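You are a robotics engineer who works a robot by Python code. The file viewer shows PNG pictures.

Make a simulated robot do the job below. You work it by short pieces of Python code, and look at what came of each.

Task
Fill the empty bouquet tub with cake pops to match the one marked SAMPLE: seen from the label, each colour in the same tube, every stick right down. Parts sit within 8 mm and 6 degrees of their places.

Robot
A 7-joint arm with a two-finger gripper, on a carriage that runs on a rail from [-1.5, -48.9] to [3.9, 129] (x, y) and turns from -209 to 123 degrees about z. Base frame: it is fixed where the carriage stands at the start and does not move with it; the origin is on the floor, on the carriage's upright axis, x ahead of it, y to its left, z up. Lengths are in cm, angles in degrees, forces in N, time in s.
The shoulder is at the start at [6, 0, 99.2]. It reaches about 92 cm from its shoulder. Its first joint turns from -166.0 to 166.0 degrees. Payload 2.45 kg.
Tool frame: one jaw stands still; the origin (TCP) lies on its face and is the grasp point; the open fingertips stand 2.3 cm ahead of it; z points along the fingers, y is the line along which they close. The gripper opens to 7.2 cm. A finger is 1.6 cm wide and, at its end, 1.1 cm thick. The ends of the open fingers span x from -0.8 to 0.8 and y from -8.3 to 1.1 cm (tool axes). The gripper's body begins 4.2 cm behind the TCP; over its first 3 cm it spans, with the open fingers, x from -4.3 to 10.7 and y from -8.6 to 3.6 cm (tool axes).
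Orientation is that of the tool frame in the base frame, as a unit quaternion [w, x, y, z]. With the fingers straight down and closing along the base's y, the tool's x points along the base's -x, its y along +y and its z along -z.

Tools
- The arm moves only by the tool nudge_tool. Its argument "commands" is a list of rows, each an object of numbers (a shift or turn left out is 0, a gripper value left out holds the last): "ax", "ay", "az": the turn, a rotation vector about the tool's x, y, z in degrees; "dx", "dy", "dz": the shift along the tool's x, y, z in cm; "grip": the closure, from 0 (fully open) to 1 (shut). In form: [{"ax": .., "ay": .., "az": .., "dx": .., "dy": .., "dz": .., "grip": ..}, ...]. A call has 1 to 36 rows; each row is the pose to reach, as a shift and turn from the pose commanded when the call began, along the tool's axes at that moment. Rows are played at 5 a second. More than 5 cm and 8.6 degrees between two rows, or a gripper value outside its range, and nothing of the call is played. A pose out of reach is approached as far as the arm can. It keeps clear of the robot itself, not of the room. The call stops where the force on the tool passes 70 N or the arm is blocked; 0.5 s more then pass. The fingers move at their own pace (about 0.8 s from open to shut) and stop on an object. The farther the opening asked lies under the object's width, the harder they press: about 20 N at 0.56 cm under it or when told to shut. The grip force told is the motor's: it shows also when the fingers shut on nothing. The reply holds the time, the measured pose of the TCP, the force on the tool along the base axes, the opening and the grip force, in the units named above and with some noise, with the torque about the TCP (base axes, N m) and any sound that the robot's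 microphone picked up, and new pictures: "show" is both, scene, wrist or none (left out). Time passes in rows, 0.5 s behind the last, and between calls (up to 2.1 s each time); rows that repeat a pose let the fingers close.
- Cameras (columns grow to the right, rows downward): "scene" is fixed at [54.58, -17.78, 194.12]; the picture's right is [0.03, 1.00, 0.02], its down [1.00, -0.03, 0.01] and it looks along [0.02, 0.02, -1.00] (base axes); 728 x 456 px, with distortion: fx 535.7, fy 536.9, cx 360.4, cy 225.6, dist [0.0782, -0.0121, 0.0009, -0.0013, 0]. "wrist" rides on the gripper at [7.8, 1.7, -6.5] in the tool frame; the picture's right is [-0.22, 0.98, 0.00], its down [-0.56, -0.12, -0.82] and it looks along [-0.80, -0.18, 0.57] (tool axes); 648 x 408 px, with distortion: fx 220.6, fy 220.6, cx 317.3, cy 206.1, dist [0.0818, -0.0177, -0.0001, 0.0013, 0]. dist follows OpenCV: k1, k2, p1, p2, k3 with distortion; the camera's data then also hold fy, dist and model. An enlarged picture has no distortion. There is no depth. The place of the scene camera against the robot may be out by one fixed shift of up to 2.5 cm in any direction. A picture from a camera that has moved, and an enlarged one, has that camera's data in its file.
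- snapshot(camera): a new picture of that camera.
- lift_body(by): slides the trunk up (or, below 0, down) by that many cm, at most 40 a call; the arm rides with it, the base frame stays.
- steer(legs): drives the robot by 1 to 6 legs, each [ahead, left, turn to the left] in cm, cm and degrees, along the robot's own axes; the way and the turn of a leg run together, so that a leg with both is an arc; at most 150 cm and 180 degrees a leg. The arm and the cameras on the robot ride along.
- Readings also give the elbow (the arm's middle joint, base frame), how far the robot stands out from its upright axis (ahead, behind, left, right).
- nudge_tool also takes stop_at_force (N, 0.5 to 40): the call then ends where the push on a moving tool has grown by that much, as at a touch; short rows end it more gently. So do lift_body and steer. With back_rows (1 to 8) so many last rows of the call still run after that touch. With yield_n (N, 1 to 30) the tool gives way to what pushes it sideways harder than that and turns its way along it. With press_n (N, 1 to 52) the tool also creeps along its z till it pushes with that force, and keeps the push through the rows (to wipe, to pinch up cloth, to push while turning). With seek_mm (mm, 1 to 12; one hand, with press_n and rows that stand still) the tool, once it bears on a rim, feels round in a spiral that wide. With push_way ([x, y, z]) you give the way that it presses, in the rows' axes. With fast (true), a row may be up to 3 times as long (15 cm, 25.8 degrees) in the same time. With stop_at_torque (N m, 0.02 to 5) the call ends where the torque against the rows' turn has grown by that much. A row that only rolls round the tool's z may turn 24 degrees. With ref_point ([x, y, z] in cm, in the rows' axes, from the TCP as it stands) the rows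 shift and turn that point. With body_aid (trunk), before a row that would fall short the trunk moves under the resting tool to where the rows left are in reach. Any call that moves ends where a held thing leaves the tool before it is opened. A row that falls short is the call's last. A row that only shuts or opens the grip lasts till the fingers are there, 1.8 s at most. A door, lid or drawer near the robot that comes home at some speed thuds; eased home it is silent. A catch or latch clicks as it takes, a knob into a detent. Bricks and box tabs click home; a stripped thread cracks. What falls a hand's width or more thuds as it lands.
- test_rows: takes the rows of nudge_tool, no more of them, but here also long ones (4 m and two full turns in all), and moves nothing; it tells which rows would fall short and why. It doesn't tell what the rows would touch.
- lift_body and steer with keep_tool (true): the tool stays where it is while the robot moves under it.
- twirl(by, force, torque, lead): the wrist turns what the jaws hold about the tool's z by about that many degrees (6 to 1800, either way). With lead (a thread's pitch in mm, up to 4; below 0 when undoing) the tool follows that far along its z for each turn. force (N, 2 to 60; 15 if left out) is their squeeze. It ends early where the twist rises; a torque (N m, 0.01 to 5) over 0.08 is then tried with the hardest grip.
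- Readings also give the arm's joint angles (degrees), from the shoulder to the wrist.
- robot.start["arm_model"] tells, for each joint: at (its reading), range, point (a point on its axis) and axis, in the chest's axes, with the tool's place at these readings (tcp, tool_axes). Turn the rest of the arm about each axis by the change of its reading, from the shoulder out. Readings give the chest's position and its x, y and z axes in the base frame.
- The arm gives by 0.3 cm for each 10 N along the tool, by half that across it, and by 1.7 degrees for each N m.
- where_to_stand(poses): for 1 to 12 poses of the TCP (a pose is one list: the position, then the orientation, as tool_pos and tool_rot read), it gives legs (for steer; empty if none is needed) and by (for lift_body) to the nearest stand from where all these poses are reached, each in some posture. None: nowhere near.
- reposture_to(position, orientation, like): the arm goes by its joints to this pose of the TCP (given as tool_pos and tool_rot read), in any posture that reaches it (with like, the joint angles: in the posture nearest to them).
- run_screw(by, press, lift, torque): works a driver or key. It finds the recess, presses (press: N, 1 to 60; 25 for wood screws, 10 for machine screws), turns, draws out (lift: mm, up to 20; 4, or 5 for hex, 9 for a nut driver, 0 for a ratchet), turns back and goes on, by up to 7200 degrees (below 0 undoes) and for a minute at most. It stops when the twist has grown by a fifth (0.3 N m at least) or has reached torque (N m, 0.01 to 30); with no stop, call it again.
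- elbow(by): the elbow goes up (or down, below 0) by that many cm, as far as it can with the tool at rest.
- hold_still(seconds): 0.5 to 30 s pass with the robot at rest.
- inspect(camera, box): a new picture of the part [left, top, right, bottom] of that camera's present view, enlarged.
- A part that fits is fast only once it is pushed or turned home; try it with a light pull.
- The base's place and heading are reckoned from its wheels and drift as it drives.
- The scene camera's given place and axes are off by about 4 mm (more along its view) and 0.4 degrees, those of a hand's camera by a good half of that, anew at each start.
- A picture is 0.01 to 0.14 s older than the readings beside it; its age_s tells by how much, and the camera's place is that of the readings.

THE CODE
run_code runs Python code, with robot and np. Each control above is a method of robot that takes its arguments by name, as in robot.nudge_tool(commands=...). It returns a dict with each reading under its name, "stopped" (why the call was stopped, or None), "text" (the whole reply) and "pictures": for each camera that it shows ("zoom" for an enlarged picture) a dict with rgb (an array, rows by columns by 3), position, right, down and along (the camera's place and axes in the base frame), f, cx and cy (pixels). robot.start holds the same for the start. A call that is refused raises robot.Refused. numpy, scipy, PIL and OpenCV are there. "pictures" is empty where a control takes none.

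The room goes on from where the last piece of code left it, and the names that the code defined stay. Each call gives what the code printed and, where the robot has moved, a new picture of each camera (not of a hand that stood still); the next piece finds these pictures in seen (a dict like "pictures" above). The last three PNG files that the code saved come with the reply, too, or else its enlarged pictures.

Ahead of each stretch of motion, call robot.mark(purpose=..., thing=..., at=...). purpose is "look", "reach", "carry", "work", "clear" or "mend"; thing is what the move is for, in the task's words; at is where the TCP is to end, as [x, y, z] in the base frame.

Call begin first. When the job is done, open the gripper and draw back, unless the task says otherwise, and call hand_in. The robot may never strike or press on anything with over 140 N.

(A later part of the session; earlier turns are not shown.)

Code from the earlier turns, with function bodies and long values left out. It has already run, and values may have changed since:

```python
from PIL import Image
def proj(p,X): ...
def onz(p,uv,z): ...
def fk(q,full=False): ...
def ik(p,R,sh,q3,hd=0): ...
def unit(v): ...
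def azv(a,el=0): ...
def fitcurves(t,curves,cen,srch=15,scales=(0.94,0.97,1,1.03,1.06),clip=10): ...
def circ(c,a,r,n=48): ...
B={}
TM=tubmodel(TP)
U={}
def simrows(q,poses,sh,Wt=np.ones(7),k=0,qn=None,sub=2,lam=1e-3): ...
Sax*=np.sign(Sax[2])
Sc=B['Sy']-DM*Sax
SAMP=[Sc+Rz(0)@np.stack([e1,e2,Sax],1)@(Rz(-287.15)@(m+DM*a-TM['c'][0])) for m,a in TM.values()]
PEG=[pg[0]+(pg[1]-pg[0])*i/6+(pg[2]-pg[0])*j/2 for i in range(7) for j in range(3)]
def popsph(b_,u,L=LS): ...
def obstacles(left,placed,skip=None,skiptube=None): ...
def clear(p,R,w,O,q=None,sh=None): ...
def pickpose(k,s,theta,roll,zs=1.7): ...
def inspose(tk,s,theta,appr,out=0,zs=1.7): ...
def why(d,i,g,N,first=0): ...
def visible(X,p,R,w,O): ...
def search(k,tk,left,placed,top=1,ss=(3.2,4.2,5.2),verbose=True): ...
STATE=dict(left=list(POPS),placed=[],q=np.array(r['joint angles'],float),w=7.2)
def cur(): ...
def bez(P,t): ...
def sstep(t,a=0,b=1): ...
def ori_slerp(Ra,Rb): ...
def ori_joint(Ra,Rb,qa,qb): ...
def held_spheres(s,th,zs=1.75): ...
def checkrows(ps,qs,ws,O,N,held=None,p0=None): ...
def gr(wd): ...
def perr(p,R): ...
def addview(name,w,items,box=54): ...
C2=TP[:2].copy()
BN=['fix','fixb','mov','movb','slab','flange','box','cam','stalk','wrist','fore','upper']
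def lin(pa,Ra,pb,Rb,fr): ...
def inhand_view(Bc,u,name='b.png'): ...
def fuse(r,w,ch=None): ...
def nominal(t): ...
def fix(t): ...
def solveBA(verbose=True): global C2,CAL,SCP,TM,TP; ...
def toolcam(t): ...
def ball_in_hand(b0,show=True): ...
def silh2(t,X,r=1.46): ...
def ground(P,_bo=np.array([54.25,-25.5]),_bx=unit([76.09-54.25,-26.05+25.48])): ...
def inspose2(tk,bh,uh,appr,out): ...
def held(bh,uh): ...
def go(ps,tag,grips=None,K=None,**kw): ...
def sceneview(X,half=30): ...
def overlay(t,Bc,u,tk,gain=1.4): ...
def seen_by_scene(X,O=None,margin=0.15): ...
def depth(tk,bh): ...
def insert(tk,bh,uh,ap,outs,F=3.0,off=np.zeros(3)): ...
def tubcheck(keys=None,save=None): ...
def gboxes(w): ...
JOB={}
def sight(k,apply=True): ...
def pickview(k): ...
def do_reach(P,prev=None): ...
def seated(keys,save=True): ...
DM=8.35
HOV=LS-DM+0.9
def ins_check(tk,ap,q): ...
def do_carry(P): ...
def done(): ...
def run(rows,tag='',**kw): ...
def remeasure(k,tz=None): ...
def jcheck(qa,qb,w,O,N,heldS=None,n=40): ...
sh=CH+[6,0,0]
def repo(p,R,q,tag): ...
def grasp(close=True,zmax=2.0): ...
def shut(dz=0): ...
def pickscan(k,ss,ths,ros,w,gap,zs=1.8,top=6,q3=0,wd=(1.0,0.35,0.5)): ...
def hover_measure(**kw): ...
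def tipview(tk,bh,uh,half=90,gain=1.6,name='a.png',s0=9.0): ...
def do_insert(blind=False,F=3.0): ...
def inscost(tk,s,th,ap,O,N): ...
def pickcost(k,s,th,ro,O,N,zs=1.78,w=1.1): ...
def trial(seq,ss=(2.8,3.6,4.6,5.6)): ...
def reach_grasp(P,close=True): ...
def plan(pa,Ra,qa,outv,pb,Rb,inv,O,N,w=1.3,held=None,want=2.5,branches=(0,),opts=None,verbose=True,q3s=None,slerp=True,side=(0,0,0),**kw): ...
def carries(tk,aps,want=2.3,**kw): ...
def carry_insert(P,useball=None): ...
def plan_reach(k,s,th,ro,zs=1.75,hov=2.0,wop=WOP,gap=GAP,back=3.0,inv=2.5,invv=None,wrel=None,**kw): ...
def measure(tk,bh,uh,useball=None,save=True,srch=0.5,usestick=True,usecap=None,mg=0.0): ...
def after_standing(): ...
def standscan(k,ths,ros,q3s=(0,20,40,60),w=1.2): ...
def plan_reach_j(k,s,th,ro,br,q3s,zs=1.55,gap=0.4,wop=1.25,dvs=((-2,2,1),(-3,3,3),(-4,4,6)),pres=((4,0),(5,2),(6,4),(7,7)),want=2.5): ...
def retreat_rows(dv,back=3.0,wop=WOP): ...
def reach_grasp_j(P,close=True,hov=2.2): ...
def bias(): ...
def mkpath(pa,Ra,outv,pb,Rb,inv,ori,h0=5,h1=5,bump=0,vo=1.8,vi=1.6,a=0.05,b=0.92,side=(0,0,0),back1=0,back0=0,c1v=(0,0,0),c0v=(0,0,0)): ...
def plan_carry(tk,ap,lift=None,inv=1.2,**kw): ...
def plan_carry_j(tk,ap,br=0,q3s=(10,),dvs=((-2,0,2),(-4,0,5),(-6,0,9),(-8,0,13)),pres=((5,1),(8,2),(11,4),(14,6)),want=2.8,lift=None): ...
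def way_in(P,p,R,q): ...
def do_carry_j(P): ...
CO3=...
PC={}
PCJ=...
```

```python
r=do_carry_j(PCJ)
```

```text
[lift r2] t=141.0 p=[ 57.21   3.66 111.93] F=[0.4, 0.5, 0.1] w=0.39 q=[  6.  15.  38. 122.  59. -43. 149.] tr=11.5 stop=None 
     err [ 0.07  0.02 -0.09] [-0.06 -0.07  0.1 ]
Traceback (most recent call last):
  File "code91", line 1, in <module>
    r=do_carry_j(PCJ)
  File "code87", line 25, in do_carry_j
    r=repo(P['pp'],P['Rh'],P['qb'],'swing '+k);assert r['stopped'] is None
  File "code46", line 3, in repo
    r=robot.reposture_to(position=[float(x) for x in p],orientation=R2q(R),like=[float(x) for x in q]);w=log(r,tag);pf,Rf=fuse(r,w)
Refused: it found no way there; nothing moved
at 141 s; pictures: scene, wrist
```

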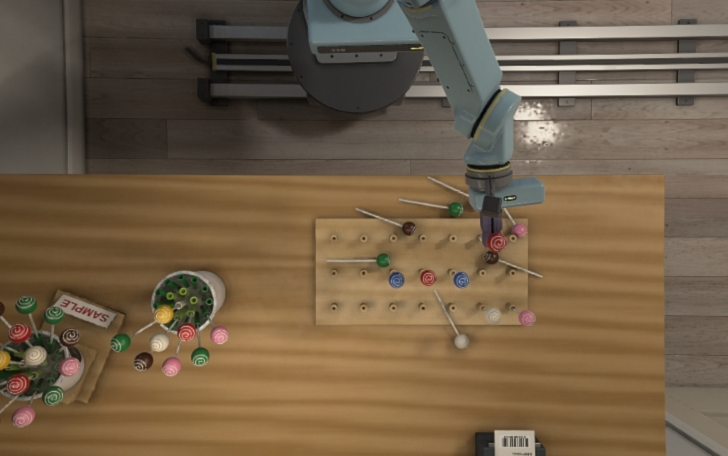

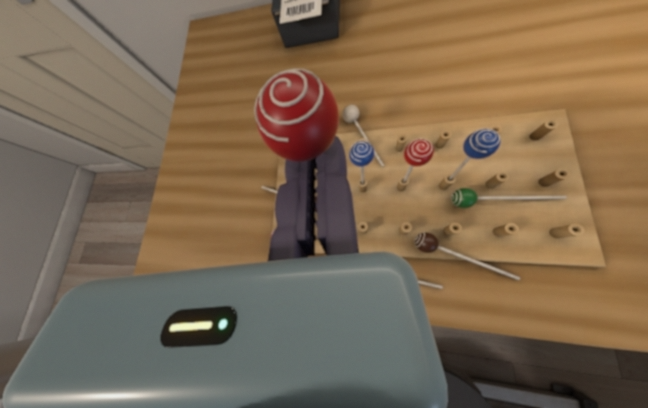

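```python
def robust(q,ps):
    p,R=fk(q);p=p-[6,0,0]+sh;out=[]
    for dq3,lam in ((-4,.01),(4,.01),(0,.05)):
        sol=ik(p,R,sh,q[2]+dq3);qq=min(sol,key=lambda x:np.abs(x-q).sum());out.append(simrows(qq,ps,sh,sub=2,lam=lam)[-1])
    return np.array(out)
tk='i3';cands=[];O,N,H=PCJ['O'],PCJ['N'],PCJ['H']
for ap in (12,20):
    ph,Rh=inspose2(tk,JOB['bh'],JOB['uh'],ap,HOV)
    for q3 in (0,20,40):
        for op in [(1,1.5,4,(sx,0,0),dict(back1=20,b=bb)) for sx in (0,10) for bb in (.7,.88)]:
            Q=plan(STATE['p'],STATE['R'],STATE['q'],[0,0,0],ph,Rh,TM[tk][1]*1.2,O,N,w=.4,held=H,branches=(0,),q3s=(q3,),opts=[op],slerp=False,verbose=0,want=2.3)
            rb=robust(STATE['q'],Q['ps']);Q.update(tk=tk,ap=ap,spread=np.abs(rb-Q['qs'][-1]).max());cands.append(Q)
cands.sort(key=lambda Q:Q['cost']+.2*Q['spread'])
for Q in cands[:5]: print(Q['ap'],Q['txt'],'spread %.0f'%Q['spread'])
print(cands[0]['qs'][::2].round())
```

```text
12 joint0/0 (1, 1.5, 4, (10, 0, 0), {'back1': 20, 'b': 0.88}) rows 17 free 3.0 mov-@c min 0.96 pop-tube lim 18 dq 14 q4min 63 q [ 70.  64.  67.  64.  -1.  36. 114.] spread 5
20 joint0/0 (1, 1.5, 4, (10, 0, 0), {'back1': 20, 'b': 0.88}) rows 17 free 3.5 mov-@c min 0.96 pop-tube lim 16 dq 14 q4min 54 q [ 69.  69.  72.  56.  -8.  49. 108.] spread 4
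12 joint0/20 (1, 1.5, 4, (10, 0, 0), {'back1': 20, 'b': 0.88}) rows 17 free 3.0 mov-@c min 0.96 pop-tube lim 8 dq 14 q4min 63 q [ 71.  67.  75.  64. -15.  36. 123.] spread 5
12 joint0/0 (1, 1.5, 4, (10, 0, 0), {'back1': 20, 'b': 0.7}) rows 17 free 3.0 mov-@c min 0.96 pop-tube lim 24 dq 16 q4min 63 q [ 69.  61.  62.  64.   9.  37. 107.] spread 5
12 joint0/20 (1, 1.5, 4, (10, 0, 0), {'back1': 20, 'b': 0.7}) rows 17 free 3.0 mov-@c min 0.96 pop-tube lim 14 dq 15 q4min 63 q [ 71.  66.  73.  64. -11.  36. 121.] spread 5
[[  8.  15.  37. 122.  59. -40. 149.]
 [ 18.  12.  35. 121.  51. -24. 146.]
 [ 37.  12.  41. 118.  32.  -8. 152.]
 [ 62.  18.  57. 114.  20.   3. 151.]
 [ 74.  27.  63. 107.  14.  13. 143.]
 [ 79.  37.  64.  96.   9.  24. 134.]
 [ 79.  50.  66.  81.   3.  33. 124.]
 [ 70.  63.  67.  63.  -1.  39. 114.]
 [ 70.  64.  67.  64.  -1.  36. 114.]]
at 141 s; pictures: none, as the robot has not moved
```

```python
r=do_carry(cands[3])
```

```text
[carry r2] t=144.8 p=[ 68.78 -54.23 108.22] F=[0.5, -0.5, 0.0] w=0.39 q=[ 68.  60.  58.  64.  15.  38. 103.] tr=11.5 stop=None 
     err [-0.06 -0.07 -0.03] [ 0.22 -0.24 -0.15]
  slip in hand [0.02 0.   0.01] range -0.02 q 0.47
  measure i3: ball yes stick n 12 cap False score 4.4 tr [-0.14  0.  ] dB tool [ 0.    0.01 -0.  ] du [-0.15  0.08 -0.46] tip h 0.90 lat [ 0.09  0.   -0.01] ang 0.69
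at 145 s; pictures: scene, wrist, h.png
```

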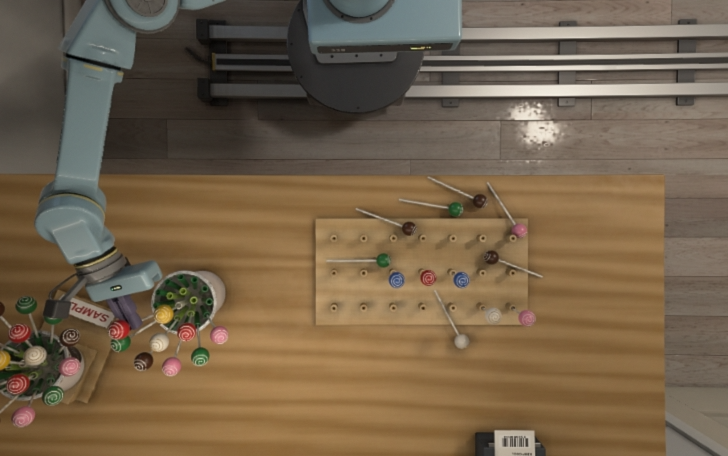

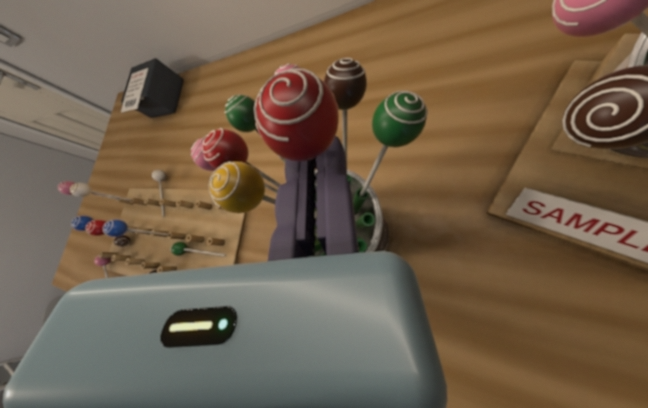

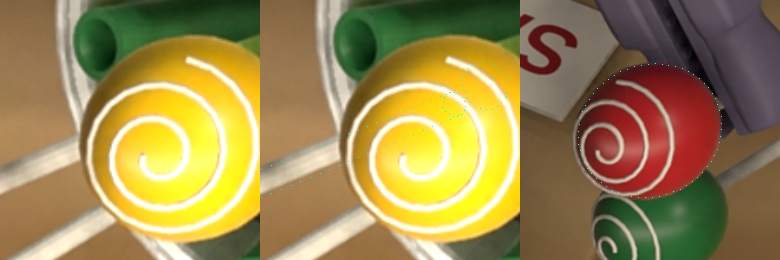

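```python
ok=do_insert(blind=True);print(ok)
if ok:
    done();standscan('w',(70,),(-30,-20,-12,-5),q3s=(20,40,60))
    O2,N2=obstacles(STATE['left'],STATE['placed'],None,'i0')
    for th in (72,):
        for ap in (-50,-35,-20,0,15):
            c=inscost('i0',3,th,ap,O2,N2);p,R=inspose('i0',3,th,ap,0);print(th,ap,c and (c[2],round(float(c[3]),1)),[x[4:].round() for q3 in (25,50) for x in ik(p,R,sh,q3)])
Image.new('RGB',(8,8)).save('a.png')
```

```text
[insert i3] t=149.1 p=[ 68.56 -53.14 104.03] F=[0.7, -0.3, 0.5] w=0.39 q=[ 69.  62.  60.  70.  16.  33. 100.] tr=11.5 stop=stopped in row 19: the force on the tool changed by as much as was ask 
     err [ 0.08 -0.09  0.41] [0.03 0.16 0.18]
     ball 8.30 over mouth, lat [ 0.06  0.01 -0.  ], axial force 0.6, side [ 0.66 -0.16 -0.09] torque [-0.01, -0.02, -0.01]
  tub shift [-0. -0.] turn 0.04 n 6 spread [0. 0.]
  slip in hand [ 0.01 -0.01  0.  ]
True
w 70 -30 slab-ps 0.8 g 6.8  | 20: [-128   79  -72] [ 97 -79 153] | 40: [-145   94  -83] [ 92 -94 154] | 60: [  86 -111  154]
w 70 -20 slab-ps 1.8 g 6.7  | 20: [-135   70  -65] [ 84 -70 154] | 40: [-148   85  -77] [ 81 -85 152] | 60: [  77 -100  149]
w 70 -12 slab-bl2 1.4 g 6.7  | 20: [-142   64  -59] [ 72 -64 156] | 40: [-152   77  -72] [ 71 -77 151] | 60: [ 69 -91 145]
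w 70 -5 slab-bl2 0.6 g 6.7  | 20: [-150   59  -53] [ 62 -59 158] | 40: [-156   70  -69] [ 62 -70 150] | 60: [ 61 -83 141]
72 -50 ('mov-@i1 1.6', -0.5) [array([-160.,   75.,  -64.]), array([ 62., -75., 158.]), array([-170.,   88.,  -83.]), array([ 61., -88., 148.])]
72 -35 None [array([-173.,   61.,  -54.]), array([ 40., -61., 159.]), array([-175.,   69.,  -75.]), array([ 43., -69., 143.])]
72 -20 None [array([167.,  49., -39.]), array([ 13., -49., 166.]), array([175.,  50., -64.]), array([ 22., -50., 143.])]
72 0 ('fix-@c 1.7', -0.5) [array([126.,  38.,  -8.]), array([ -34.,  -38., -168.]), array([143.,  27., -32.]), array([-23., -27., 162.])]
72 15 ('fix-@i1 1.7', -0.5) [array([88., 41., 19.]), array([ -71.,  -41., -139.]), array([83., 23., 22.]), array([ -86.,  -23., -146.])]
at 149 s; pictures: scene, wrist, a.png
```

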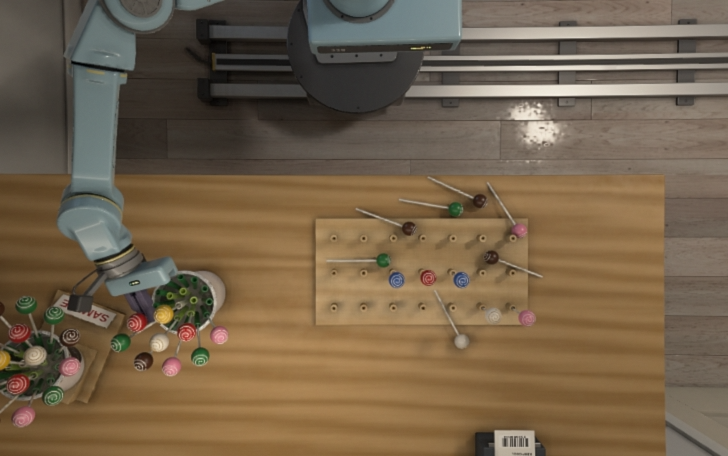

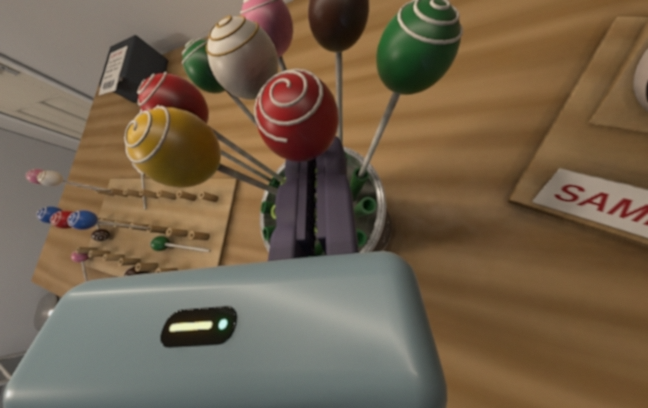

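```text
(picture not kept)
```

```python
def reach_search(k,s,th,ro,brs,q3s,opts,top=3,**kw):
    c=[]
    for br in brs:
        for q3 in q3s:
            for op in opts:
                try: P=plan_reach(k,s,th,ro,branches=(br,),q3s=(q3,),opts=[op],slerp=False,verbose=0,**kw)
                except IndexError: continue
                rb=robust(STATE['q'],P['ps'][1:]);P['spread']=np.abs(rb-P['qs'][-1]).max();c.append(P)
    c.sort(key=lambda Q:Q['cost']+.2*Q['spread'])
    for Q in c[:top]: print('  ',Q['txt'],'spread %.0f'%Q['spread'])
    print([(round(float(x[0]),1),x[1]) for x in c[0]['cs']]);return c[0]
P1=reach_search('w',3.0,72,-17,(1,),(30,50,65),[(3,4,6,(-6,0,0)),(4,6,12,(-6,0,0)),(5,8,16,(-12,0,0)),(4,5,12,(2,0,0),dict(a=0,b=.75))],zs=1.55,wop=1.25,wrel=1.25,gap=0.4,hov=2.2,inv=3,want=2.2)
print(P1['qs'][::2].round())
```

```text
joint1/30 (5, 8, 16, (-12, 0, 0)) rows 22 free 2.0 fix-bl2 min 0.29 fix-@i3 lim 10 dq 13 q4min 70 q [ -1.  58.  48.  95.  77. -92. 155.] spread 2
   joint1/50 (5, 8, 16, (-12, 0, 0)) rows 22 free 2.0 fix-bl2 min 0.29 fix-@i3 lim 9 dq 12 q4min 70 q [  1.  60.  52.  95.  76. -95. 154.] spread 2
   joint1/65 (5, 8, 16, (-12, 0, 0)) rows 22 free 2.0 fix-bl2 min 0.29 fix-@i3 lim 8 dq 13 q4min 70 q [  2.  62.  55.  95.  76. -97. 154.] spread 2
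[(0.3, 'fix-@i3'), (0.8, 'fix-@i3'), (2.3, 'fix-@i3'), (3.2, 'fix-@c'), (4.9, 'fix-@c'), (8.1, 'fix-@c'), (11.8, 'fix-@o1'), (13.9, 'fix-@o1'), (16.7, 'fix-@o1'), (16.0, 'mov-bl1'), (13.0, 'mov-bl1'), (10.5, 'mov-bl1'), (8.9, 'mov-bl1'), (7.2, 'mov-r1'), (5.7, 'fix-r1'), (3.8, 'mov-bl2'), (2.2, 'fix-bl2'), (2.8, 'fix-bl2'), (3.2, 'mov-w'), (1.4, 'fix-w'), (0.8, 'fix-w'), (0.7, 'fix-w')]
[[ 70.  62.  60.  70.  16.  34. 100.]
 [ 76.  59.  62.  77.  18.  32. 100.]
 [ 83.  51.  69.  97.  28.  17. 106.]
 [ 86.  44.  77. 112.  38.  -0. 113.]
 [ 83.  40.  83. 123.  47. -19. 124.]
 [ 70.  34.  83. 128.  56. -38. 138.]
 [ 48.  32.  74. 129.  67. -57. 149.]
 [ 24.  37.  62. 123.  78. -76. 157.]
 [  6.  46.  53. 113.  84. -92. 161.]
 [ -2.  55.  49. 101.  81. -96. 159.]
 [ -1.  58.  48.  96.  77. -93. 155.]]
at 149 s; pictures: none, as the robot has not moved
```

```python
P1=reach_search('w',3.0,72,-17,(1,),(40,),[(5,10,18,(-12,2,0)),(5,12,18,(-10,4,0))],zs=1.55,wop=1.25,wrel=1.25,gap=0.4,hov=2.2,inv=3.5,want=3.2)
assert P1['cl']>2.7 and P1['lm']>6
if reach_grasp(P1):
    after_standing();bias();PC=carries('i0',(-45,-35,-20),branches=(1,),q3s=(45,),want=2.4,opts=[(5,1.5,8,(-6,0,0),dict(back1=14,back0=10,b=.85)),(8,1.5,12,(-8,0,0),dict(back1=16,back0=12,b=.85)),(12,1.5,14,(-6,0,0),dict(back1=16,back0=12,b=.85))])
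```

```text
joint1/40 (5, 10, 18, (-12, 2, 0)) rows 22 free 2.6 mov-@c min 0.29 fix-@i3 lim 9 dq 14 q4min 70 q [ -1.  59.  49.  95.  77. -93. 155.] spread 2
   joint1/40 (5, 12, 18, (-10, 4, 0)) rows 23 free 2.3 mov-@c min 0.29 fix-@i3 lim 8 dq 14 q4min 70 q [ -1.  59.  49.  95.  77. -93. 155.] spread 2
[(0.3, 'fix-@i3'), (0.8, 'fix-@i3'), (2.2, 'mov-@c'), (3.3, 'fix-@c'), (5.3, 'fix-@c'), (8.8, 'fix-@c'), (12.8, 'fix-@o1'), (15.2, 'fix-@o1'), (18.1, 'fix-@o1'), (16.5, 'mov-bl1'), (13.7, 'mov-bl1'), (11.7, 'mov-bl1'), (10.3, 'fix-bl1'), (8.6, 'mov-r1'), (7.0, 'mov-bl2'), (5.0, 'fix-bl2'), (3.4, 'fix-bl2'), (3.7, 'fix-bl2'), (3.3, 'fix-w'), (1.4, 'fix-w'), (0.8, 'fix-w'), (0.7, 'fix-w')]
Traceback (most recent call last):
  File "code96", line 3, in <module>
    assert P1['cl']>2.7 and P1['lm']>6
           ^^^^^^^^^^^^^^^^^^^^^^^^^^^
AssertionError
at 149 s; pictures: none, as the robot has not moved
```

```python
if reach_grasp(P1):
    after_standing();bias();PC=carries('i0',(-45,-35,-20),branches=(1,),q3s=(45,),want=2.4,opts=[(5,1.5,8,(-6,0,0),dict(back1=14,back0=10,b=.85)),(8,1.5,12,(-8,0,0),dict(back1=16,back0=12,b=.85)),(12,1.5,14,(-6,0,0),dict(back1=16,back0=12,b=.85))])
```

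```text
[reach w] t=154.5 p=[69.69  8.11 94.65] F=[0.5, 0.1, 0.9] w=1.27 q=[   4.   64.   58.   95.   75. -101.  153.] tr=11.5 stop=None 
     err [ 0.06 -0.04 -0.06] [-0.   -0.12 -0.37]
  sight w: expected [ 2.87 -0.63  2.77] off [-0.01 -0.02 -0.01] size-range -0.30 q 0.47
  seated i3: off [ 0.02 -0.28  0.12] |0.31| scale 1.007 q 0.63
  tub shift [-0. -0.] turn 0.03 n 9 spread [0. 0.]
[down w] t=156.0 p=[71.7   7.61 94.15] F=[0.1, -0.2, 0.0] w=1.27 q=[  4.  65.  58.  92.  72. -97. 150.] tr=11.5 stop=None 
     err [ 0.05 -0.02  0.11] [ 0.06 -0.05  0.17]
  sight w: expected [ 2.81 -0.52  0.62] off [-0.08  0.03 -0.05] size-range -0.28 q 0.59
  stick crosses the fingers at [ 0.   -0.49  1.47] dir [ 0.95 -0.   -0.31]
[close w] t=156.8 p=[71.88  7.97 94.07] F=[0.1, -0.6, 1.1] w=0.4 q=[  3.  66.  58.  91.  72. -97. 149.] tr=11.5 stop=None 
     err [ 0.05  0.03 -0.08] [-0.   -0.02  0.09]
  in hand: expected [ 2.76 -0.13  0.56] seen [ 2.89 -0.11  0.39] q 0.56 -> [ 2.76 -0.16  0.59] theta 72.0
  head moved [0.07 0.1  0.  ] q 0.69 in tool [ 2.77 -0.27  0.59]
  stick in tool [ 0.95 -0.01 -0.31]
   joint1/45 (12, 1.5, 14, (-6, 0, 0), {'back1': 16, 'back0': 12, 'b': 0.85}) rows 20 free 3.6 pop-bl2 min 0.81 pop-ground lim 18 dq 7 q4min 90 q [ 55.  48.  58. 103.  59. -82. 140.]
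    ap -45 in 1.5 mov-@i1, out 1.9 mov-@i1, lim 25 vis -0.5
   joint1/45 (12, 1.5, 14, (-6, 0, 0), {'back1': 16, 'back0': 12, 'b': 0.85}) rows 21 free 3.6 pop-bl2 min 0.79 pop-ground lim 19 dq 8 q4min 90 q [ 62.  49.  64. 105.  48. -71. 132.]
    ap -35 in 1.6 fix-@c, out 2.1 fix-@c, lim 34 vis -0.5
   joint1/45 (12, 1.5, 14, (-6, 0, 0), {'back1': 16, 'back0': 12, 'b': 0.85}) rows 21 free 3.7 pop-bl2 min 0.80 pop-ground lim 16 dq 10 q4min 90 q [ 70.  51.  68. 106.  34. -51. 121.]
    ap -20 in 1.6 fix-@c, out 1.9 fix-@c, lim 35 vis -0.5
at 157 s; pictures: scene, wrist, b.png, a.png
```

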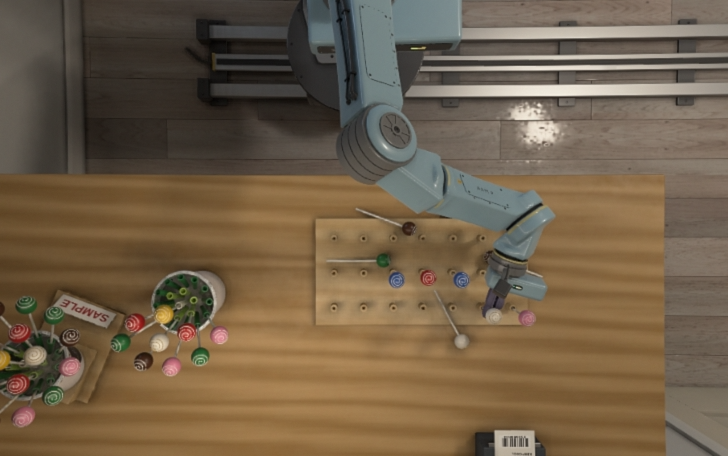

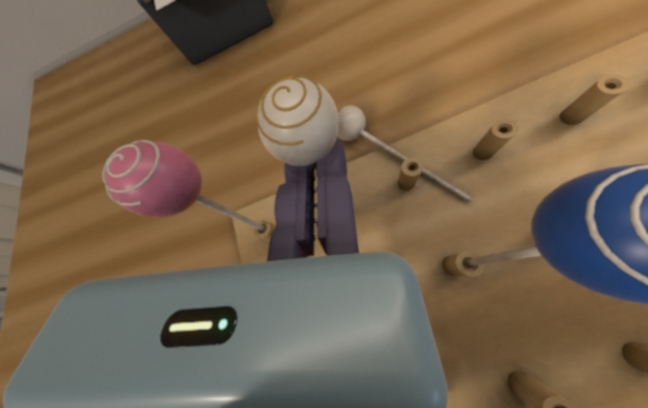

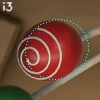

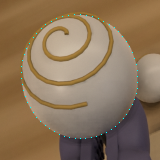

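```python
r=do_carry(PC[-35])
```

```text
[carry w] t=161.3 p=[ 66.1  -43.62 108.1 ] F=[-0.7, 0.7, -0.2] w=0.35 q=[ 62.  50.  64. 106.  48. -72. 131.] tr=11.5 stop=None 
     err [-0.07  0.02 -0.02] [-0.04  0.15 -0.11]
  slip in hand [-0.    0.03  0.  ] range -0.00 q 0.65
  measure i0: ball yes stick n 0 cap False score 0.0 tr None dB tool [0.02 0.07 0.04] du [0. 0. 0.] tip h 0.90 lat [-0.07 -0.07  0.01] ang 0.11
at 161 s; pictures: scene, wrist, h.png
```

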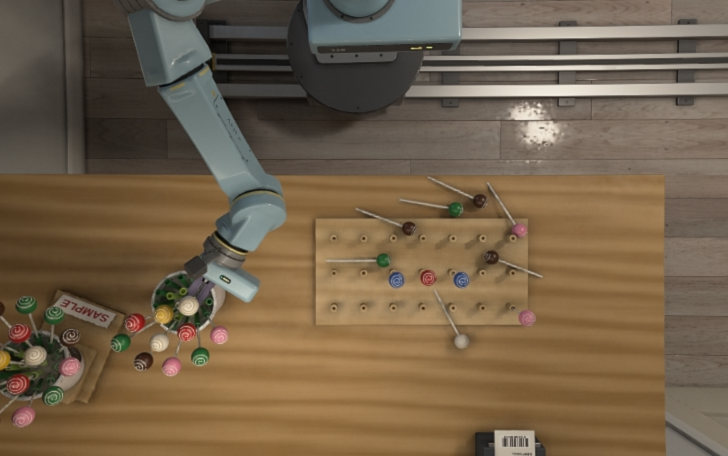

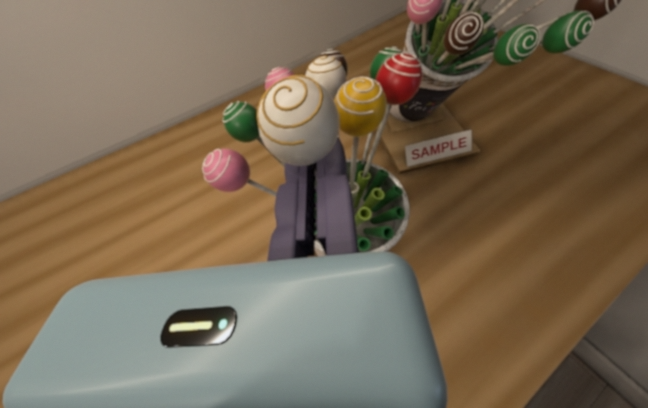

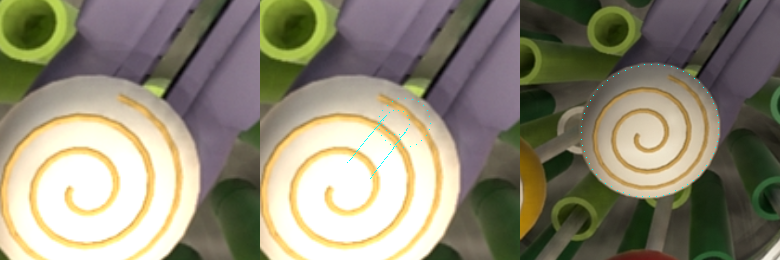

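```python
ok=do_insert(blind=True);print(ok)
if ok:
    done();Bn,u=remeasure('b3')
    # pegs measured one by one
    def fitpeg(i):
        X=np.r_[PEG[i][:2],87.68];t=sceneview(X,38);c_,s_,q_=fitcurves(t,[proj(t,circ(X,[0,0,1],.6,32)),proj(t,circ(X,[0,0,1],.32,24))],proj(t,X)[0],10,(.92,1,1.08),8);return onz(t,c_,87.68)-X,s_,q_
    for i in (0,1,2,4,9,12,14,15,16,17,19): print(i,PEG[i][:2],fitpeg(i))
    t=sceneview(B['b3']-3*U['b3'],38);Image.fromarray(t['rgb']).save('a.png')
```

```text
[insert i0] t=165.7 p=[ 66.53 -44.48 103.95] F=[-0.5, -0.6, 0.6] w=0.39 q=[ 62.  55.  63. 106.  44. -75. 133.] tr=11.5 stop=stopped in row 19: the force on the tool changed by as much as was ask 
     err [0.01 0.18 0.48] [-0.16  0.16 -0.13]
     ball 8.39 over mouth, lat [ 0.06  0.07 -0.01], axial force 0.5, side [-0.47 -0.71  0.14] torque [-0.03, -0.04, 0.0]
  tub shift [ 0. -0.] turn -0.02 n 3 spread [0. 0.]
  slip in hand [-0.01  0.02 -0.  ]
True
  b3: moved [-0.01  0.    0.  ] turned -0.0 q 0.74 n 24 med 0.2
0 [ 58.4  -21.69] (array([-0.06, -0.01,  0.  ]), np.float64(1.1827168145974785), 0.827069059633357)
1 [ 65.31 -21.9 ] (array([ 0.05, -0.01,  0.  ]), np.float64(1.178369247675364), 0.7432410386689295)
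2 [ 72.22 -22.11] (array([ 0.16, -0.03,  0.  ]), np.float64(1.178113223184002), 0.835272006259779)
4 [ 65.49 -15.93] (array([0.06, 0.02, 0.  ]), np.float64(1.1763023691765107), 0.7480262012396375)
9 [58.95 -3.78] (array([-0.04,  0.11,  0.  ]), np.float64(1.1828286332042641), 0.758613324756922)
12 [59.13  2.19] (array([-0.06, -0.01,  0.  ]), np.float64(0.9139750313171833), 0.3330216447290466)
14 [72.94  1.77] (array([0.09, 0.  , 0.  ]), np.float64(0.9134806931521198), 0.33714043416347916)
15 [59.31  8.15] (array([-0.03,  0.2 ,  0.  ]), np.float64(1.1758405744497937), 0.7123195176776707)
16 [66.21  7.94] (array([-0.03,  0.06,  0.  ]), np.float64(0.9055824704096885), 0.31125922800819955)
17 [73.12  7.73] (array([0.06, 0.07, 0.  ]), np.float64(0.9213583785833154), 0.33458344345682456)
19 [66.4  13.91] (array([-0.05,  0.12,  0.  ]), np.float64(0.9142351699043104), 0.30721359841517765)
at 166 s; pictures: scene, wrist, a.png
```

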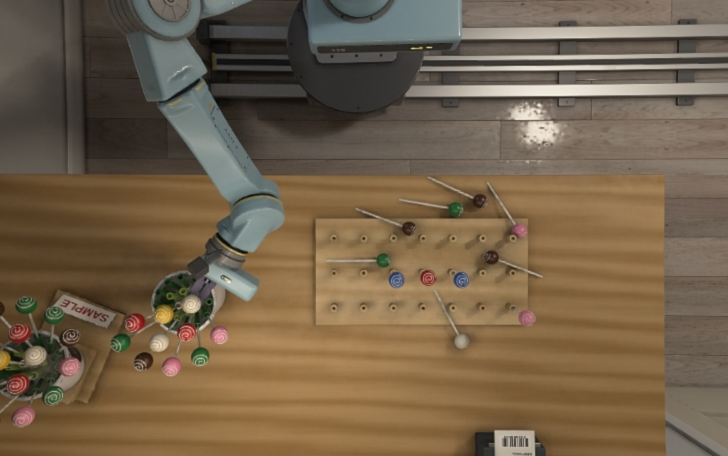

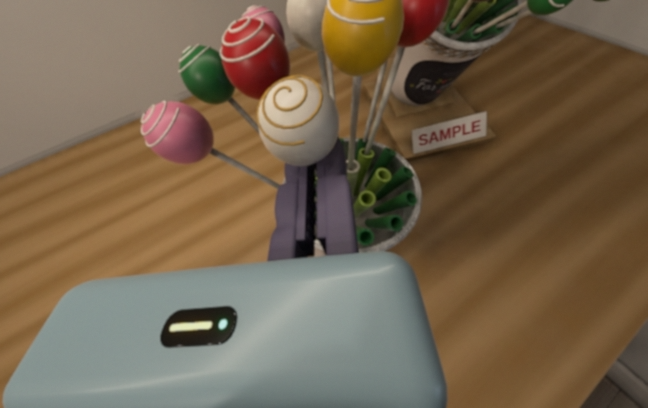

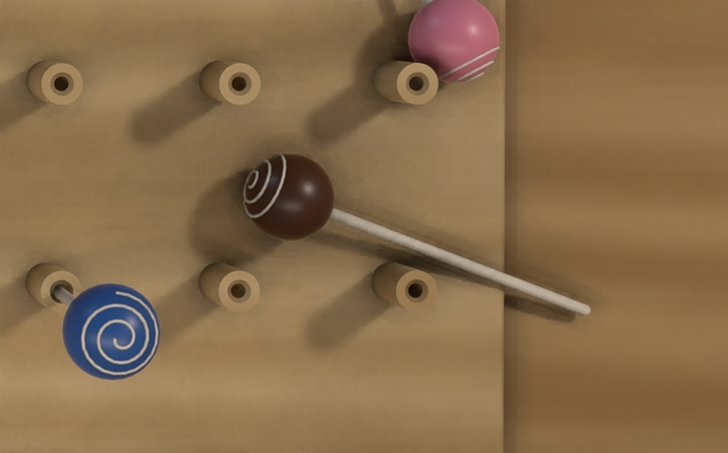

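```python
PEG=[np.array([58.34,-21.70,87.7])+6*i*np.array([0.031,0.9995,0])+7*j*np.array([0.9995,-0.031,0]) for i in range(7) for j in range(3)]
_obst=obstacles
def obstacles(left,placed,skip=None,skiptube=None):
    O=[];N=[]
    def add(l,n): O.extend(l);N.extend([n]*len(l))
    for k in left:
        if k!=skip: add(popsph(B[k],U[k]),k)
    for k in placed:
        if k!=skiptube: m,a=TM[k];a2=unit(a+0.035*unit(a*[1,1,0]+[0,1e-3,0])*[1,1,0]);add(popsph(m+DM*a2,a2,DM),'@'+k)
    for p in PEG: add([(p[0],p[1],z,0.72) for z in (85.4,86.0,86.6,87.15)],'peg')
    for k,(m,a) in TM.items():
        if k!=skiptube: add([(*(m-s*a),0.68) for s in (0.4,1.2)],'tube')
    for z,rad in ((96.9,5.8),(95.5,5.7),(93,5.3),(90,5.0),(87,4.7)): add([(*(C2+rad*azv(a)[:2]),z,0.45) for a in range(0,360,10)],'tub')
    for p in SAMP: add([(*p,1.9)]+[(*(p+(Sc-5*Sax-p)*s),0.5) for s in (.2,.35,.5)],'sample')
    add([(*(Sc-5*Sax),6.5),(*(Sc-10*Sax),7)],'sample');add([(103,15,88,8.5)],'printer')
    return np.array(O),N
SAMP=[p+(B['Sy']-SAMP[0]) for p in SAMP]
pickscan('b3',(2.6,2.7,2.8),range(75,91,3),range(-10,11,2),1.1,0.3,zs=1.78,q3=55,wd=(1.5,.35,.6),top=6)
for q3 in (45,60,75): print(q3,[x.round() for x in ik(*pickpose('b3',2.7,81,0,1.78),sh,q3)])
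```

```text
b3 s 2.6 th 78 ro -2: body 1.74 (slab-ps 1.7) ground 0.39 finger 0.61 q [ 69. -72.  81. -38.] [ 154.  -81. -172.]
b3 s 2.6 th 78 ro 0: body 1.58 (slab-ps 1.6) ground 0.45 finger 0.60 q [ 70. -74.  79. -36.] [ 151.  -79. -171.]
b3 s 2.6 th 81 ro -4: body 1.57 (slab-ps 1.6) ground 0.37 finger 0.60 q [ 64. -73.  87. -42.] [ 157.  -87. -171.]
b3 s 2.6 th 78 ro 2: body 1.48 (slab-ps 1.5) ground 0.40 finger 0.59 q [ 72. -75.  78. -34.] [ 149.  -78. -170.]
b3 s 2.6 th 78 ro 4: body 1.45 (slab-ps 1.5) ground 0.36 finger 0.59 q [ 73. -77.  77. -32.] [ 146.  -77. -169.]
b3 s 2.6 th 75 ro -2: body 2.15 (slab-ps 2.2) ground 0.35 finger 0.58 q [ 71. -69.  76. -36.] [ 153.  -76. -173.]
45 [array([ -5.,  62.,  45.,  67., -65.,  79., -40.]), array([  -5.,   62.,   45.,   67.,  160.,  -79., -175.])]
60 [array([  0.,  68.,  60.,  67., -82.,  88., -37.]), array([   0.,   68.,   60.,   67.,  149.,  -88., -166.])]
75 [array([   3.,   75.,   75.,   67., -101.,   99.,  -37.]), array([   3.,   75.,   75.,   67.,  140.,  -99., -157.])]
at 166 s; pictures: none, as the robot has not moved
```

```python
Bn,u=remeasure('g4')
search('g4','o6',STATE['left'],STATE['placed'],ss=(2.9,),top=2)
P1=reach_search('g4',2.9,80,0,(0,),(-10,10),[(4,5,4,(-4,0,0)),(5,8,10,(-6,0,0))],zs=1.72,wop=1.25,wrel=1.25,gap=0.35,inv=3,want=2.5);print(P1['qs'][::3].round());Image.new('RGB',(8,8)).save('a.png')
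```

```text
g4: moved [-0.01 -0.02  0.  ] turned 0.0 q 0.66 n 24 med 0.2
g4->o6 cost 0.01 s 2.9 th 80 roll 0 [cam-peg 3.5 db 3.5 gf 0.57 df 2.1 q567 [-17.  45. 113.]] appr 0 [mov-@i3 1.7 vis 0.9 q [70. 86. 61. 73.]]
g4->o6 cost 0.03 s 2.9 th 75 roll 0 [cam-peg 2.8 db 2.8 gf 0.51 df 2.1 q567 [-24.  50. 118.]] appr 0 [mov-@i3 1.7 vis 0.9 q [66. 77. 61. 81.]]
   joint0/-10 (5, 8, 10, (-6, 0, 0)) rows 23 free 3.3 fix-@i0 min 0.29 fix-@i0 lim 21 dq 11 q4min 102 q [ -6.  38.  20. 104. -35.  51. 126.] spread 3
   joint0/10 (4, 5, 4, (-4, 0, 0)) rows 23 free 3.2 fix-@i0 min 0.29 fix-@i0 lim 20 dq 11 q4min 102 q [ -6.  38.  19. 104. -35.  51. 125.] spread 4
   joint0/-10 (4, 5, 4, (-4, 0, 0)) rows 23 free 3.0 fix-@i0 min 0.29 fix-@i0 lim 21 dq 12 q4min 102 q [-13.  37.   9. 104. -26.  49. 119.] spread 4
[(0.3, 'fix-@i0'), (0.5, 'fix-@i0'), (2.2, 'fix-@i0'), (4.3, 'fix-@i0'), (6.6, 'fix-@i0'), (9.1, 'fix-@i0'), (11.6, 'fix-@i0'), (14.3, 'fix-@i0'), (16.4, 'mov-peg'), (15.8, 'mov-bl1'), (14.4, 'mov-bl1'), (13.4, 'mov-bl1'), (12.5, 'fix-bl1'), (11.2, 'fix-bl1'), (10.4, 'fix-bl1'), (10.3, 'fix-bl1'), (9.9, 'fix-r1'), (9.3, 'fix-b1'), (7.0, 'mov-g4'), (3.8, 'fix-g4'), (1.7, 'fix-g4'), (1.0, 'fix-g4'), (0.9, 'fix-g4')]
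[[ 63.  54.  64. 107.  45. -76. 134.]
 [ 69.  48.  68. 120.  43. -70. 132.]
 [ 76.  39.  74. 125.  37. -41. 116.]
 [ 74.  27.  71. 125.  34. -10. 100.]
 [ 49.  16.  46. 120.  21.  18.  95.]
 [ 20.  18.  29. 113. -10.  38. 110.]
 [ -2.  31.  22. 103. -33.  58. 119.]
 [ -5.  37.  20. 104. -35.  52. 125.]]
at 166 s; pictures: a.png
```

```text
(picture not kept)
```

```python
CO4=[(4,1.2,4,(-2,0,0),dict(back1=14,b=.85)),(6,1.5,8,(-2,0,0),dict(back1=20,b=.82)),(9,1.5,12,(-4,0,0),dict(back1=26,b=.8)),(12,2,16,(-6,0,0),dict(back1=30,b=.8))]
if reach_grasp(P1):
    bias();PC=carries('o6',(-10,0,10),branches=(0,),q3s=(0,),want=2.4,opts=CO4)
```

```text
[reach g4] t=171.2 p=[53.33  0.53 88.79] F=[0.2, 0.6, 0.7] w=1.27 q=[ -5.  38.  20. 104. -36.  51. 126.] tr=11.5 stop=None 
     err [ 0.12 -0.17 -0.14] [-0.03 -0.12 -0.01]
  sight g4: expected [ 2.94 -0.65  3.13] off [0.04 0.03 0.03] size-range -0.18 q 0.52
  seated i0: off [ 0.    0.29 -0.08] |0.30| scale 1.025 q 0.88
  tub shift [-0.  0.] turn 0.02 n 8 spread [0. 0.]
[down g4] t=172.5 p=[52.93  0.69 86.98] F=[-0.3, -0.1, -0.7] w=1.27 q=[ -6.  40.  19. 105. -36.  48. 128.] tr=11.5 stop=None 
     err [-0.19  0.1   0.05] [ 0.02 -0.11 -0.  ]
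  sight g4: expected [ 2.83 -0.41  1.24] off [-0.06  0.18  0.01] size-range -0.10 q 0.47
  stick crosses the fingers at [ 0.   -0.26  1.73] dir [ 0.98  0.   -0.17]
[close g4] t=173.2 p=[52.83  0.73 86.96] F=[-0.7, 0.6, 1.0] w=0.36 q=[ -6.  39.  19. 106. -36.  48. 128.] tr=11.5 stop=None 
     err [0.02 0.01 0.02] [ 0.02 -0.14  0.04]
  in hand: expected [ 2.78 -0.13  1.25] seen [ 2.84 -0.09  1.16] q 0.47 -> [ 2.78 -0.11  1.27] theta 80.0
   joint0/0 (6, 1.5, 8, (-2, 0, 0), {'back1': 20, 'b': 0.82}) rows 23 free 2.9 pop-tub min 0.37 pop-ground lim 39 dq 14 q4min 74 q [61. 50. 31. 75. 82. 29. 79.]
    ap -10 in 2.0 mov-@i3, out 1.8 mov-@i3, lim 60 vis 0.9
   slerp (6, 1.5, 8, (-2, 0, 0), {'back1': 20, 'b': 0.82}) rows 22 free 3.0 pop-tub min 0.37 pop-ground lim 31 dq 11 q4min 68 q [68. 58. 46. 70. 61. 33. 84.]
    ap 0 in 2.0 mov-@i3, out 1.8 mov-@i3, lim 56 vis 0.9
   slerp (6, 1.5, 8, (-2, 0, 0), {'back1': 20, 'b': 0.82}) rows 22 free 3.2 pop-tub min 0.37 pop-ground lim 32 dq 11 q4min 61 q [67. 62. 46. 63. 51. 47. 83.]
    ap 10 in 1.9 mov-@i3, out 1.8 mov-@i3, lim 53 vis 0.9
at 173 s; pictures: scene, wrist, b.png, a.png
```

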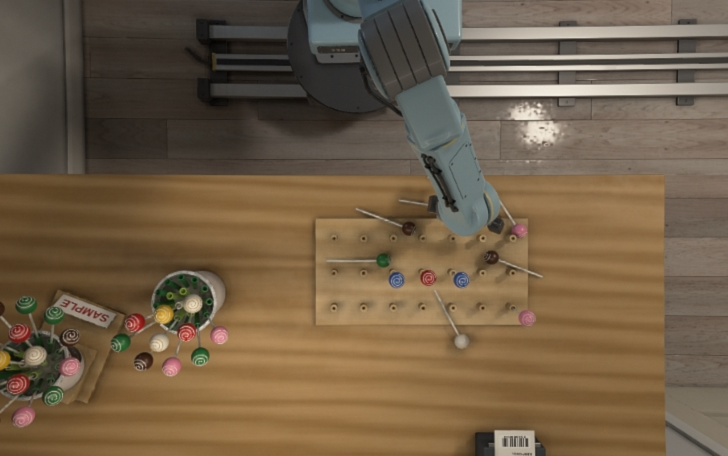

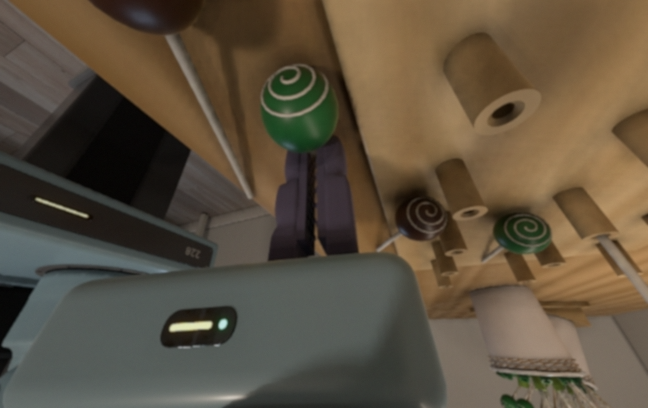

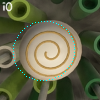

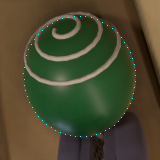

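```python
r=do_carry(PC[-10])
```

```text
[carry g4] t=178.2 p=[ 67.68 -58.79 105.99] F=[-0.3, -0.3, -1.2] w=0.36 q=[61. 50. 32. 74. 80. 29. 80.] tr=11.5 stop=None 
     err [ 0.22 -0.06 -0.23] [0.39 0.07 0.21]
  slip in hand [ 0.01 -0.01  0.01] range -0.09 q 0.52
  measure o6: ball yes stick n 35 cap True score 5.6 tr [ 0.09 -0.01] dB tool [ 0.05 -0.    0.07] du [ 0.04 -0.18  0.21] tip h 0.84 lat [ 0.14 -0.09 -0.05] ang 0.35
at 178 s; pictures: scene, wrist, h.png
```

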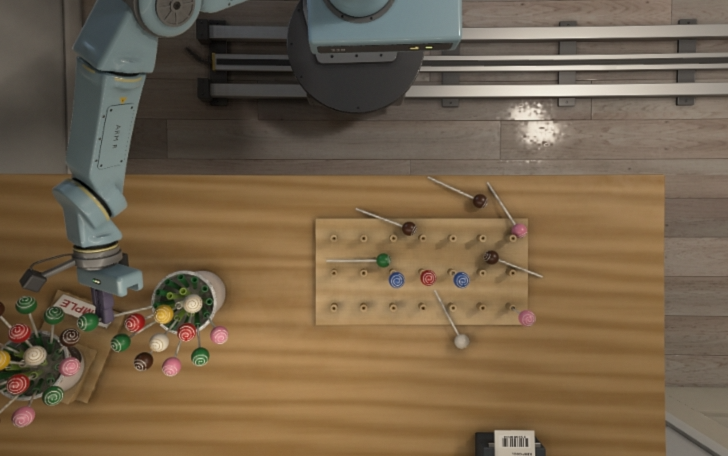

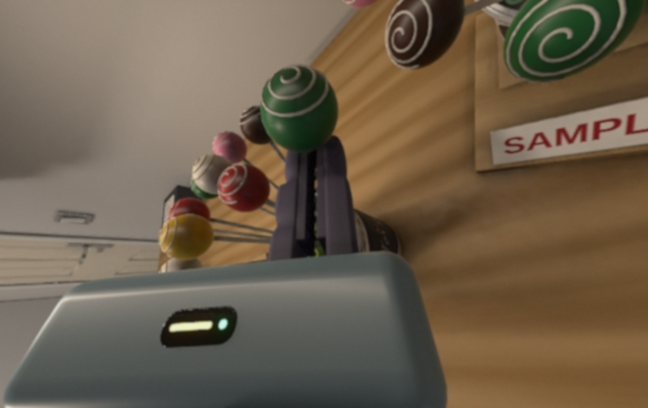

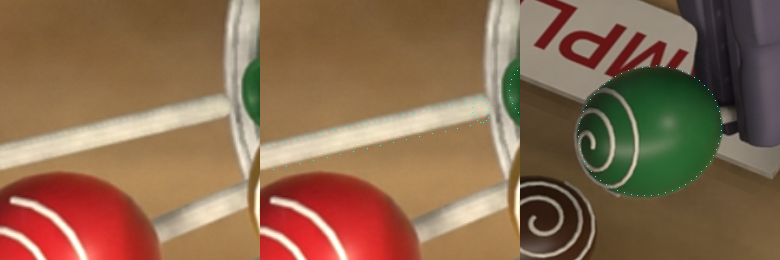

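```python
ok=do_insert(blind=False);print(ok)
if ok:
    done();Bn,u=remeasure('w2')
    pickscan('w2',(2.7,3.0,3.4,4.0),range(84,108,3),range(0,28,2),1.2,0.3,zs=1.8,q3=10,wd=(2.0,.3,.8),top=8)
    O2,N2=obstacles(STATE['left'],STATE['placed'],None,'i4')
    for th in (90,96,102): print(th,[(ap,)+(lambda c:(c[2],round(float(c[3]),1),c[4][4:].round()) if c else ())(inscost('i4',2.9,th,ap,O2,N2)) for ap in (-10,5,20)])
Image.new('RGB',(8,8)).save('a.png')
```

```text
[insert o6] t=182.0 p=[ 67.41 -56.61 102.42] F=[0.3, 0.5, 0.5] w=0.36 q=[63. 52. 36. 81. 97. 26. 61.] tr=11.5 stop=stopped in row 17: the force on the tool changed by as much as was ask 
     err [ 0.1  -0.31  0.37] [-0.08 -0.11  0.09]
     ball 8.36 over mouth, lat [ 0.09 -0.06 -0.04], axial force 0.2, side [0.3  0.59 0.34] torque [-0.01, -0.06, -0.02]
  tub shift [-0.  0.] turn 0.01 n 6 spread [0. 0.]
  slip in hand [-0. -0. -0.]
True
  w2: moved [-0.   -0.01  0.  ] turned -0.0 q 0.72 n 24 med 0.2
w2 s 2.7 th 99 ro 20: body 2.04 (fore-bl1 2.0) ground 0.27 finger 2.56 q [ 30. -11.  86. 134.] [-141.  -86.    4.]
w2 s 2.7 th 102 ro 20: body 2.39 (fore-bl1 2.4) ground 0.25 finger 2.45 q [ 38.  -6.  76. 135.] [-143.  -76.   -2.]
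w2 s 2.7 th 99 ro 18: body 2.32 (fore-r1 2.3) ground 0.23 finger 2.55 q [ 32. -12.  83. 136.] [-144.  -83.    4.]
w2 s 2.7 th 99 ro 22: body 1.50 (fore-bl1 1.5) ground 0.25 finger 2.58 q [ 28. -10.  88. 133.] [-139.  -88.    4.]
w2 s 2.7 th 105 ro 20: body 2.19 (box-peg 2.2) ground 0.22 finger 2.32 q [ 44.  -1.  69. 136.] [-143.  -69.   -6.]
w2 s 2.7 th 102 ro 22: body 1.97 (fore-bl1 2.0) ground 0.22 finger 2.47 q [ 37.  -5.  78. 134.] [-140.  -78.   -2.]
w2 s 2.7 th 102 ro 18: body 2.71 (box-peg 2.7) ground 0.21 finger 2.43 q [ 40.  -7.  75. 137.] [-145.  -75.   -1.]
w2 s 2.7 th 99 ro 16: body 2.48 (fore-r1 2.5) ground 0.20 finger 2.54 q [ 34. -13.  81. 137.] [-147.  -81.    3.]
90 [(-10, 'mov-@c 1.6', 1.4, array([126.,  74.,  12.])), (5, 'mov-@c 2.0', 1.4, array([105.,  84.,  18.])), (20, 'fix-@i3 1.9', 1.4, array([86., 97., 22.]))]
96 [(-10, 'mov-@c 1.6', 1.4, array([128.,  82.,   6.])), (5, 'mov-@c 1.9', 1.4, array([107.,  92.,  12.])), (20, 'fix-@i3 1.9', 1.4, array([ 89., 103.,  16.]))]
102 [(-10, 'box-tub 1.3', 1.4, array([129.,  91.,   1.])), (5, 'box-tub 1.6', 1.4, array([108.,  99.,   7.])), (20, 'box-tub 1.9', 1.4, array([ 91., 109.,  11.]))]
at 182 s; pictures: scene, wrist, a.png
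```

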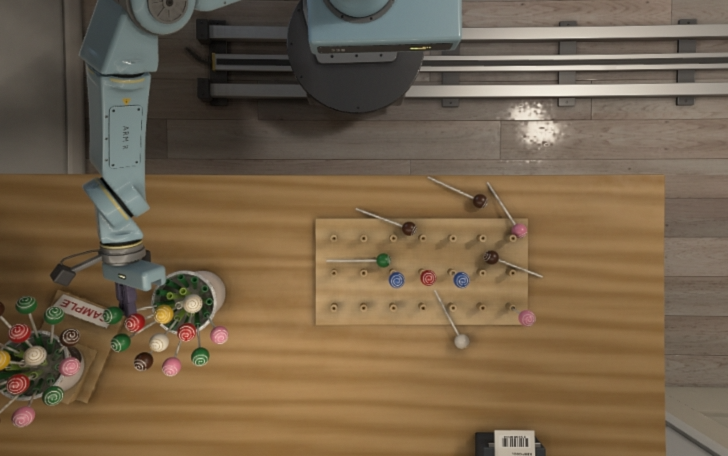

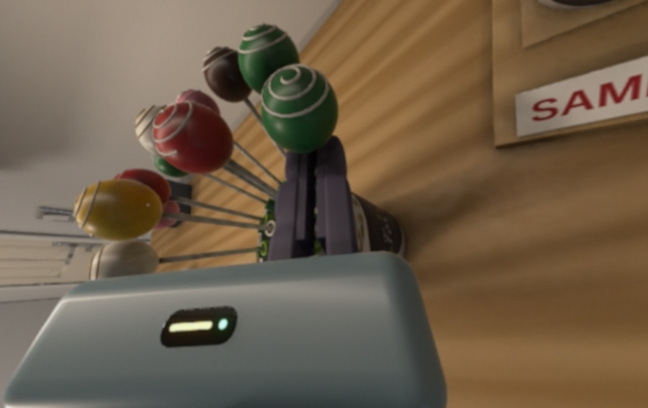

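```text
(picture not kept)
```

```python
P1=reach_search('w2',2.75,100,19,(0,),(0,20),[(4,6,8,(-4,0,0)),(5,9,14,(-6,0,0)),(6,12,18,(-8,0,0))],zs=1.78,wop=1.25,wrel=1.25,gap=0.35,invv=(-.3,0,3.5),want=2.6);print(P1['qs'][::3].round())
O,N=obstacles(STATE['left'],STATE['placed'],'w2');qg=simrows(P1['qs'][-1],[(JOB['pg'],JOB['Rg'])],sh)[-1];d,i,g=clear(JOB['pg'],JOB['Rg'],1.25,O,qg,sh);print(qg,[(BN[j],N[i[j]],round(float(d[j]),1)) for j in range(len(d))],g)
```

```text
joint0/0 (6, 12, 18, (-8, 0, 0)) rows 22 free 2.3 fix-@i0 min 0.20 fix-@o6 lim 31 dq 10 q4min 33 q [ -4.  70.  11.  34. -12.  83. 135.] spread 1
   joint0/20 (6, 12, 18, (-8, 0, 0)) rows 22 free 2.3 fix-@i0 min 0.20 fix-@o6 lim 31 dq 10 q4min 33 q [ -4.  70.  12.  34. -12.  83. 135.] spread 1
   joint0/0 (5, 9, 14, (-6, 0, 0)) rows 21 free 0.8 fix-@i0 min 0.20 fix-@o6 lim 31 dq 11 q4min 33 q [ -5.  70.   9.  34.  -9.  83. 134.] spread 1
[(0.2, 'fix-@o6'), (0.9, 'fix-@o6'), (2.9, 'fix-@o6'), (3.7, 'mov-@c'), (3.0, 'mov-@i0'), (2.3, 'fix-@i0'), (4.4, 'fix-@i0'), (6.8, 'slab-@i0'), (8.7, 'slab-@i0'), (11.1, 'wrist-@i0'), (11.2, 'wrist-@i0'), (10.9, 'mov-bl1'), (8.4, 'fix-bl1'), (7.0, 'fix-bl1'), (6.6, 'mov-r1'), (6.4, 'mov-bl2'), (6.1, 'box-r1'), (5.3, 'slab-bl2'), (3.9, 'fix-w2'), (2.2, 'fix-w2'), (1.5, 'fix-w2'), (1.3, 'fix-w2')]
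[[ 64.  52.  36.  82.  96.  27.  60.]
 [ 71.  44.  40.  94.  90.  35.  60.]
 [ 67.  37.  43.  97.  65.  45.  77.]
 [ 50.  35.  37.  91.  41.  54.  98.]
 [ 26.  40.  27.  75.  16.  65. 118.]
 [  4.  54.  16.  50.  -6.  81. 132.]
 [ -4.  68.  11.  33. -13.  87. 134.]
 [ -4.  70.  11.  34. -12.  83. 135.]]
[ -4.76  71.42  11.62  34.33 -11.21  80.8  135.98] [('fix', 'peg', 3.3), ('fixb', 'peg', 3.1), ('mov', 'peg', 2.7), ('movb', 'peg', 2.5), ('slab', 'peg', 3.5), ('flange', 'peg', 4.6), ('box', 'peg', 2.9), ('cam', 'peg', 11.6), ('stalk', 'peg', 8.9), ('wrist', 'r1', 5.1), ('fore', 'r1', 2.4), ('upper', 'bl1', 16.2)] [ 0.27  1.84  0.23  2.57  4.32  6.66  5.53  7.68  8.61 12.33 13.63 17.55]
at 182 s; pictures: none, as the robot has not moved
```

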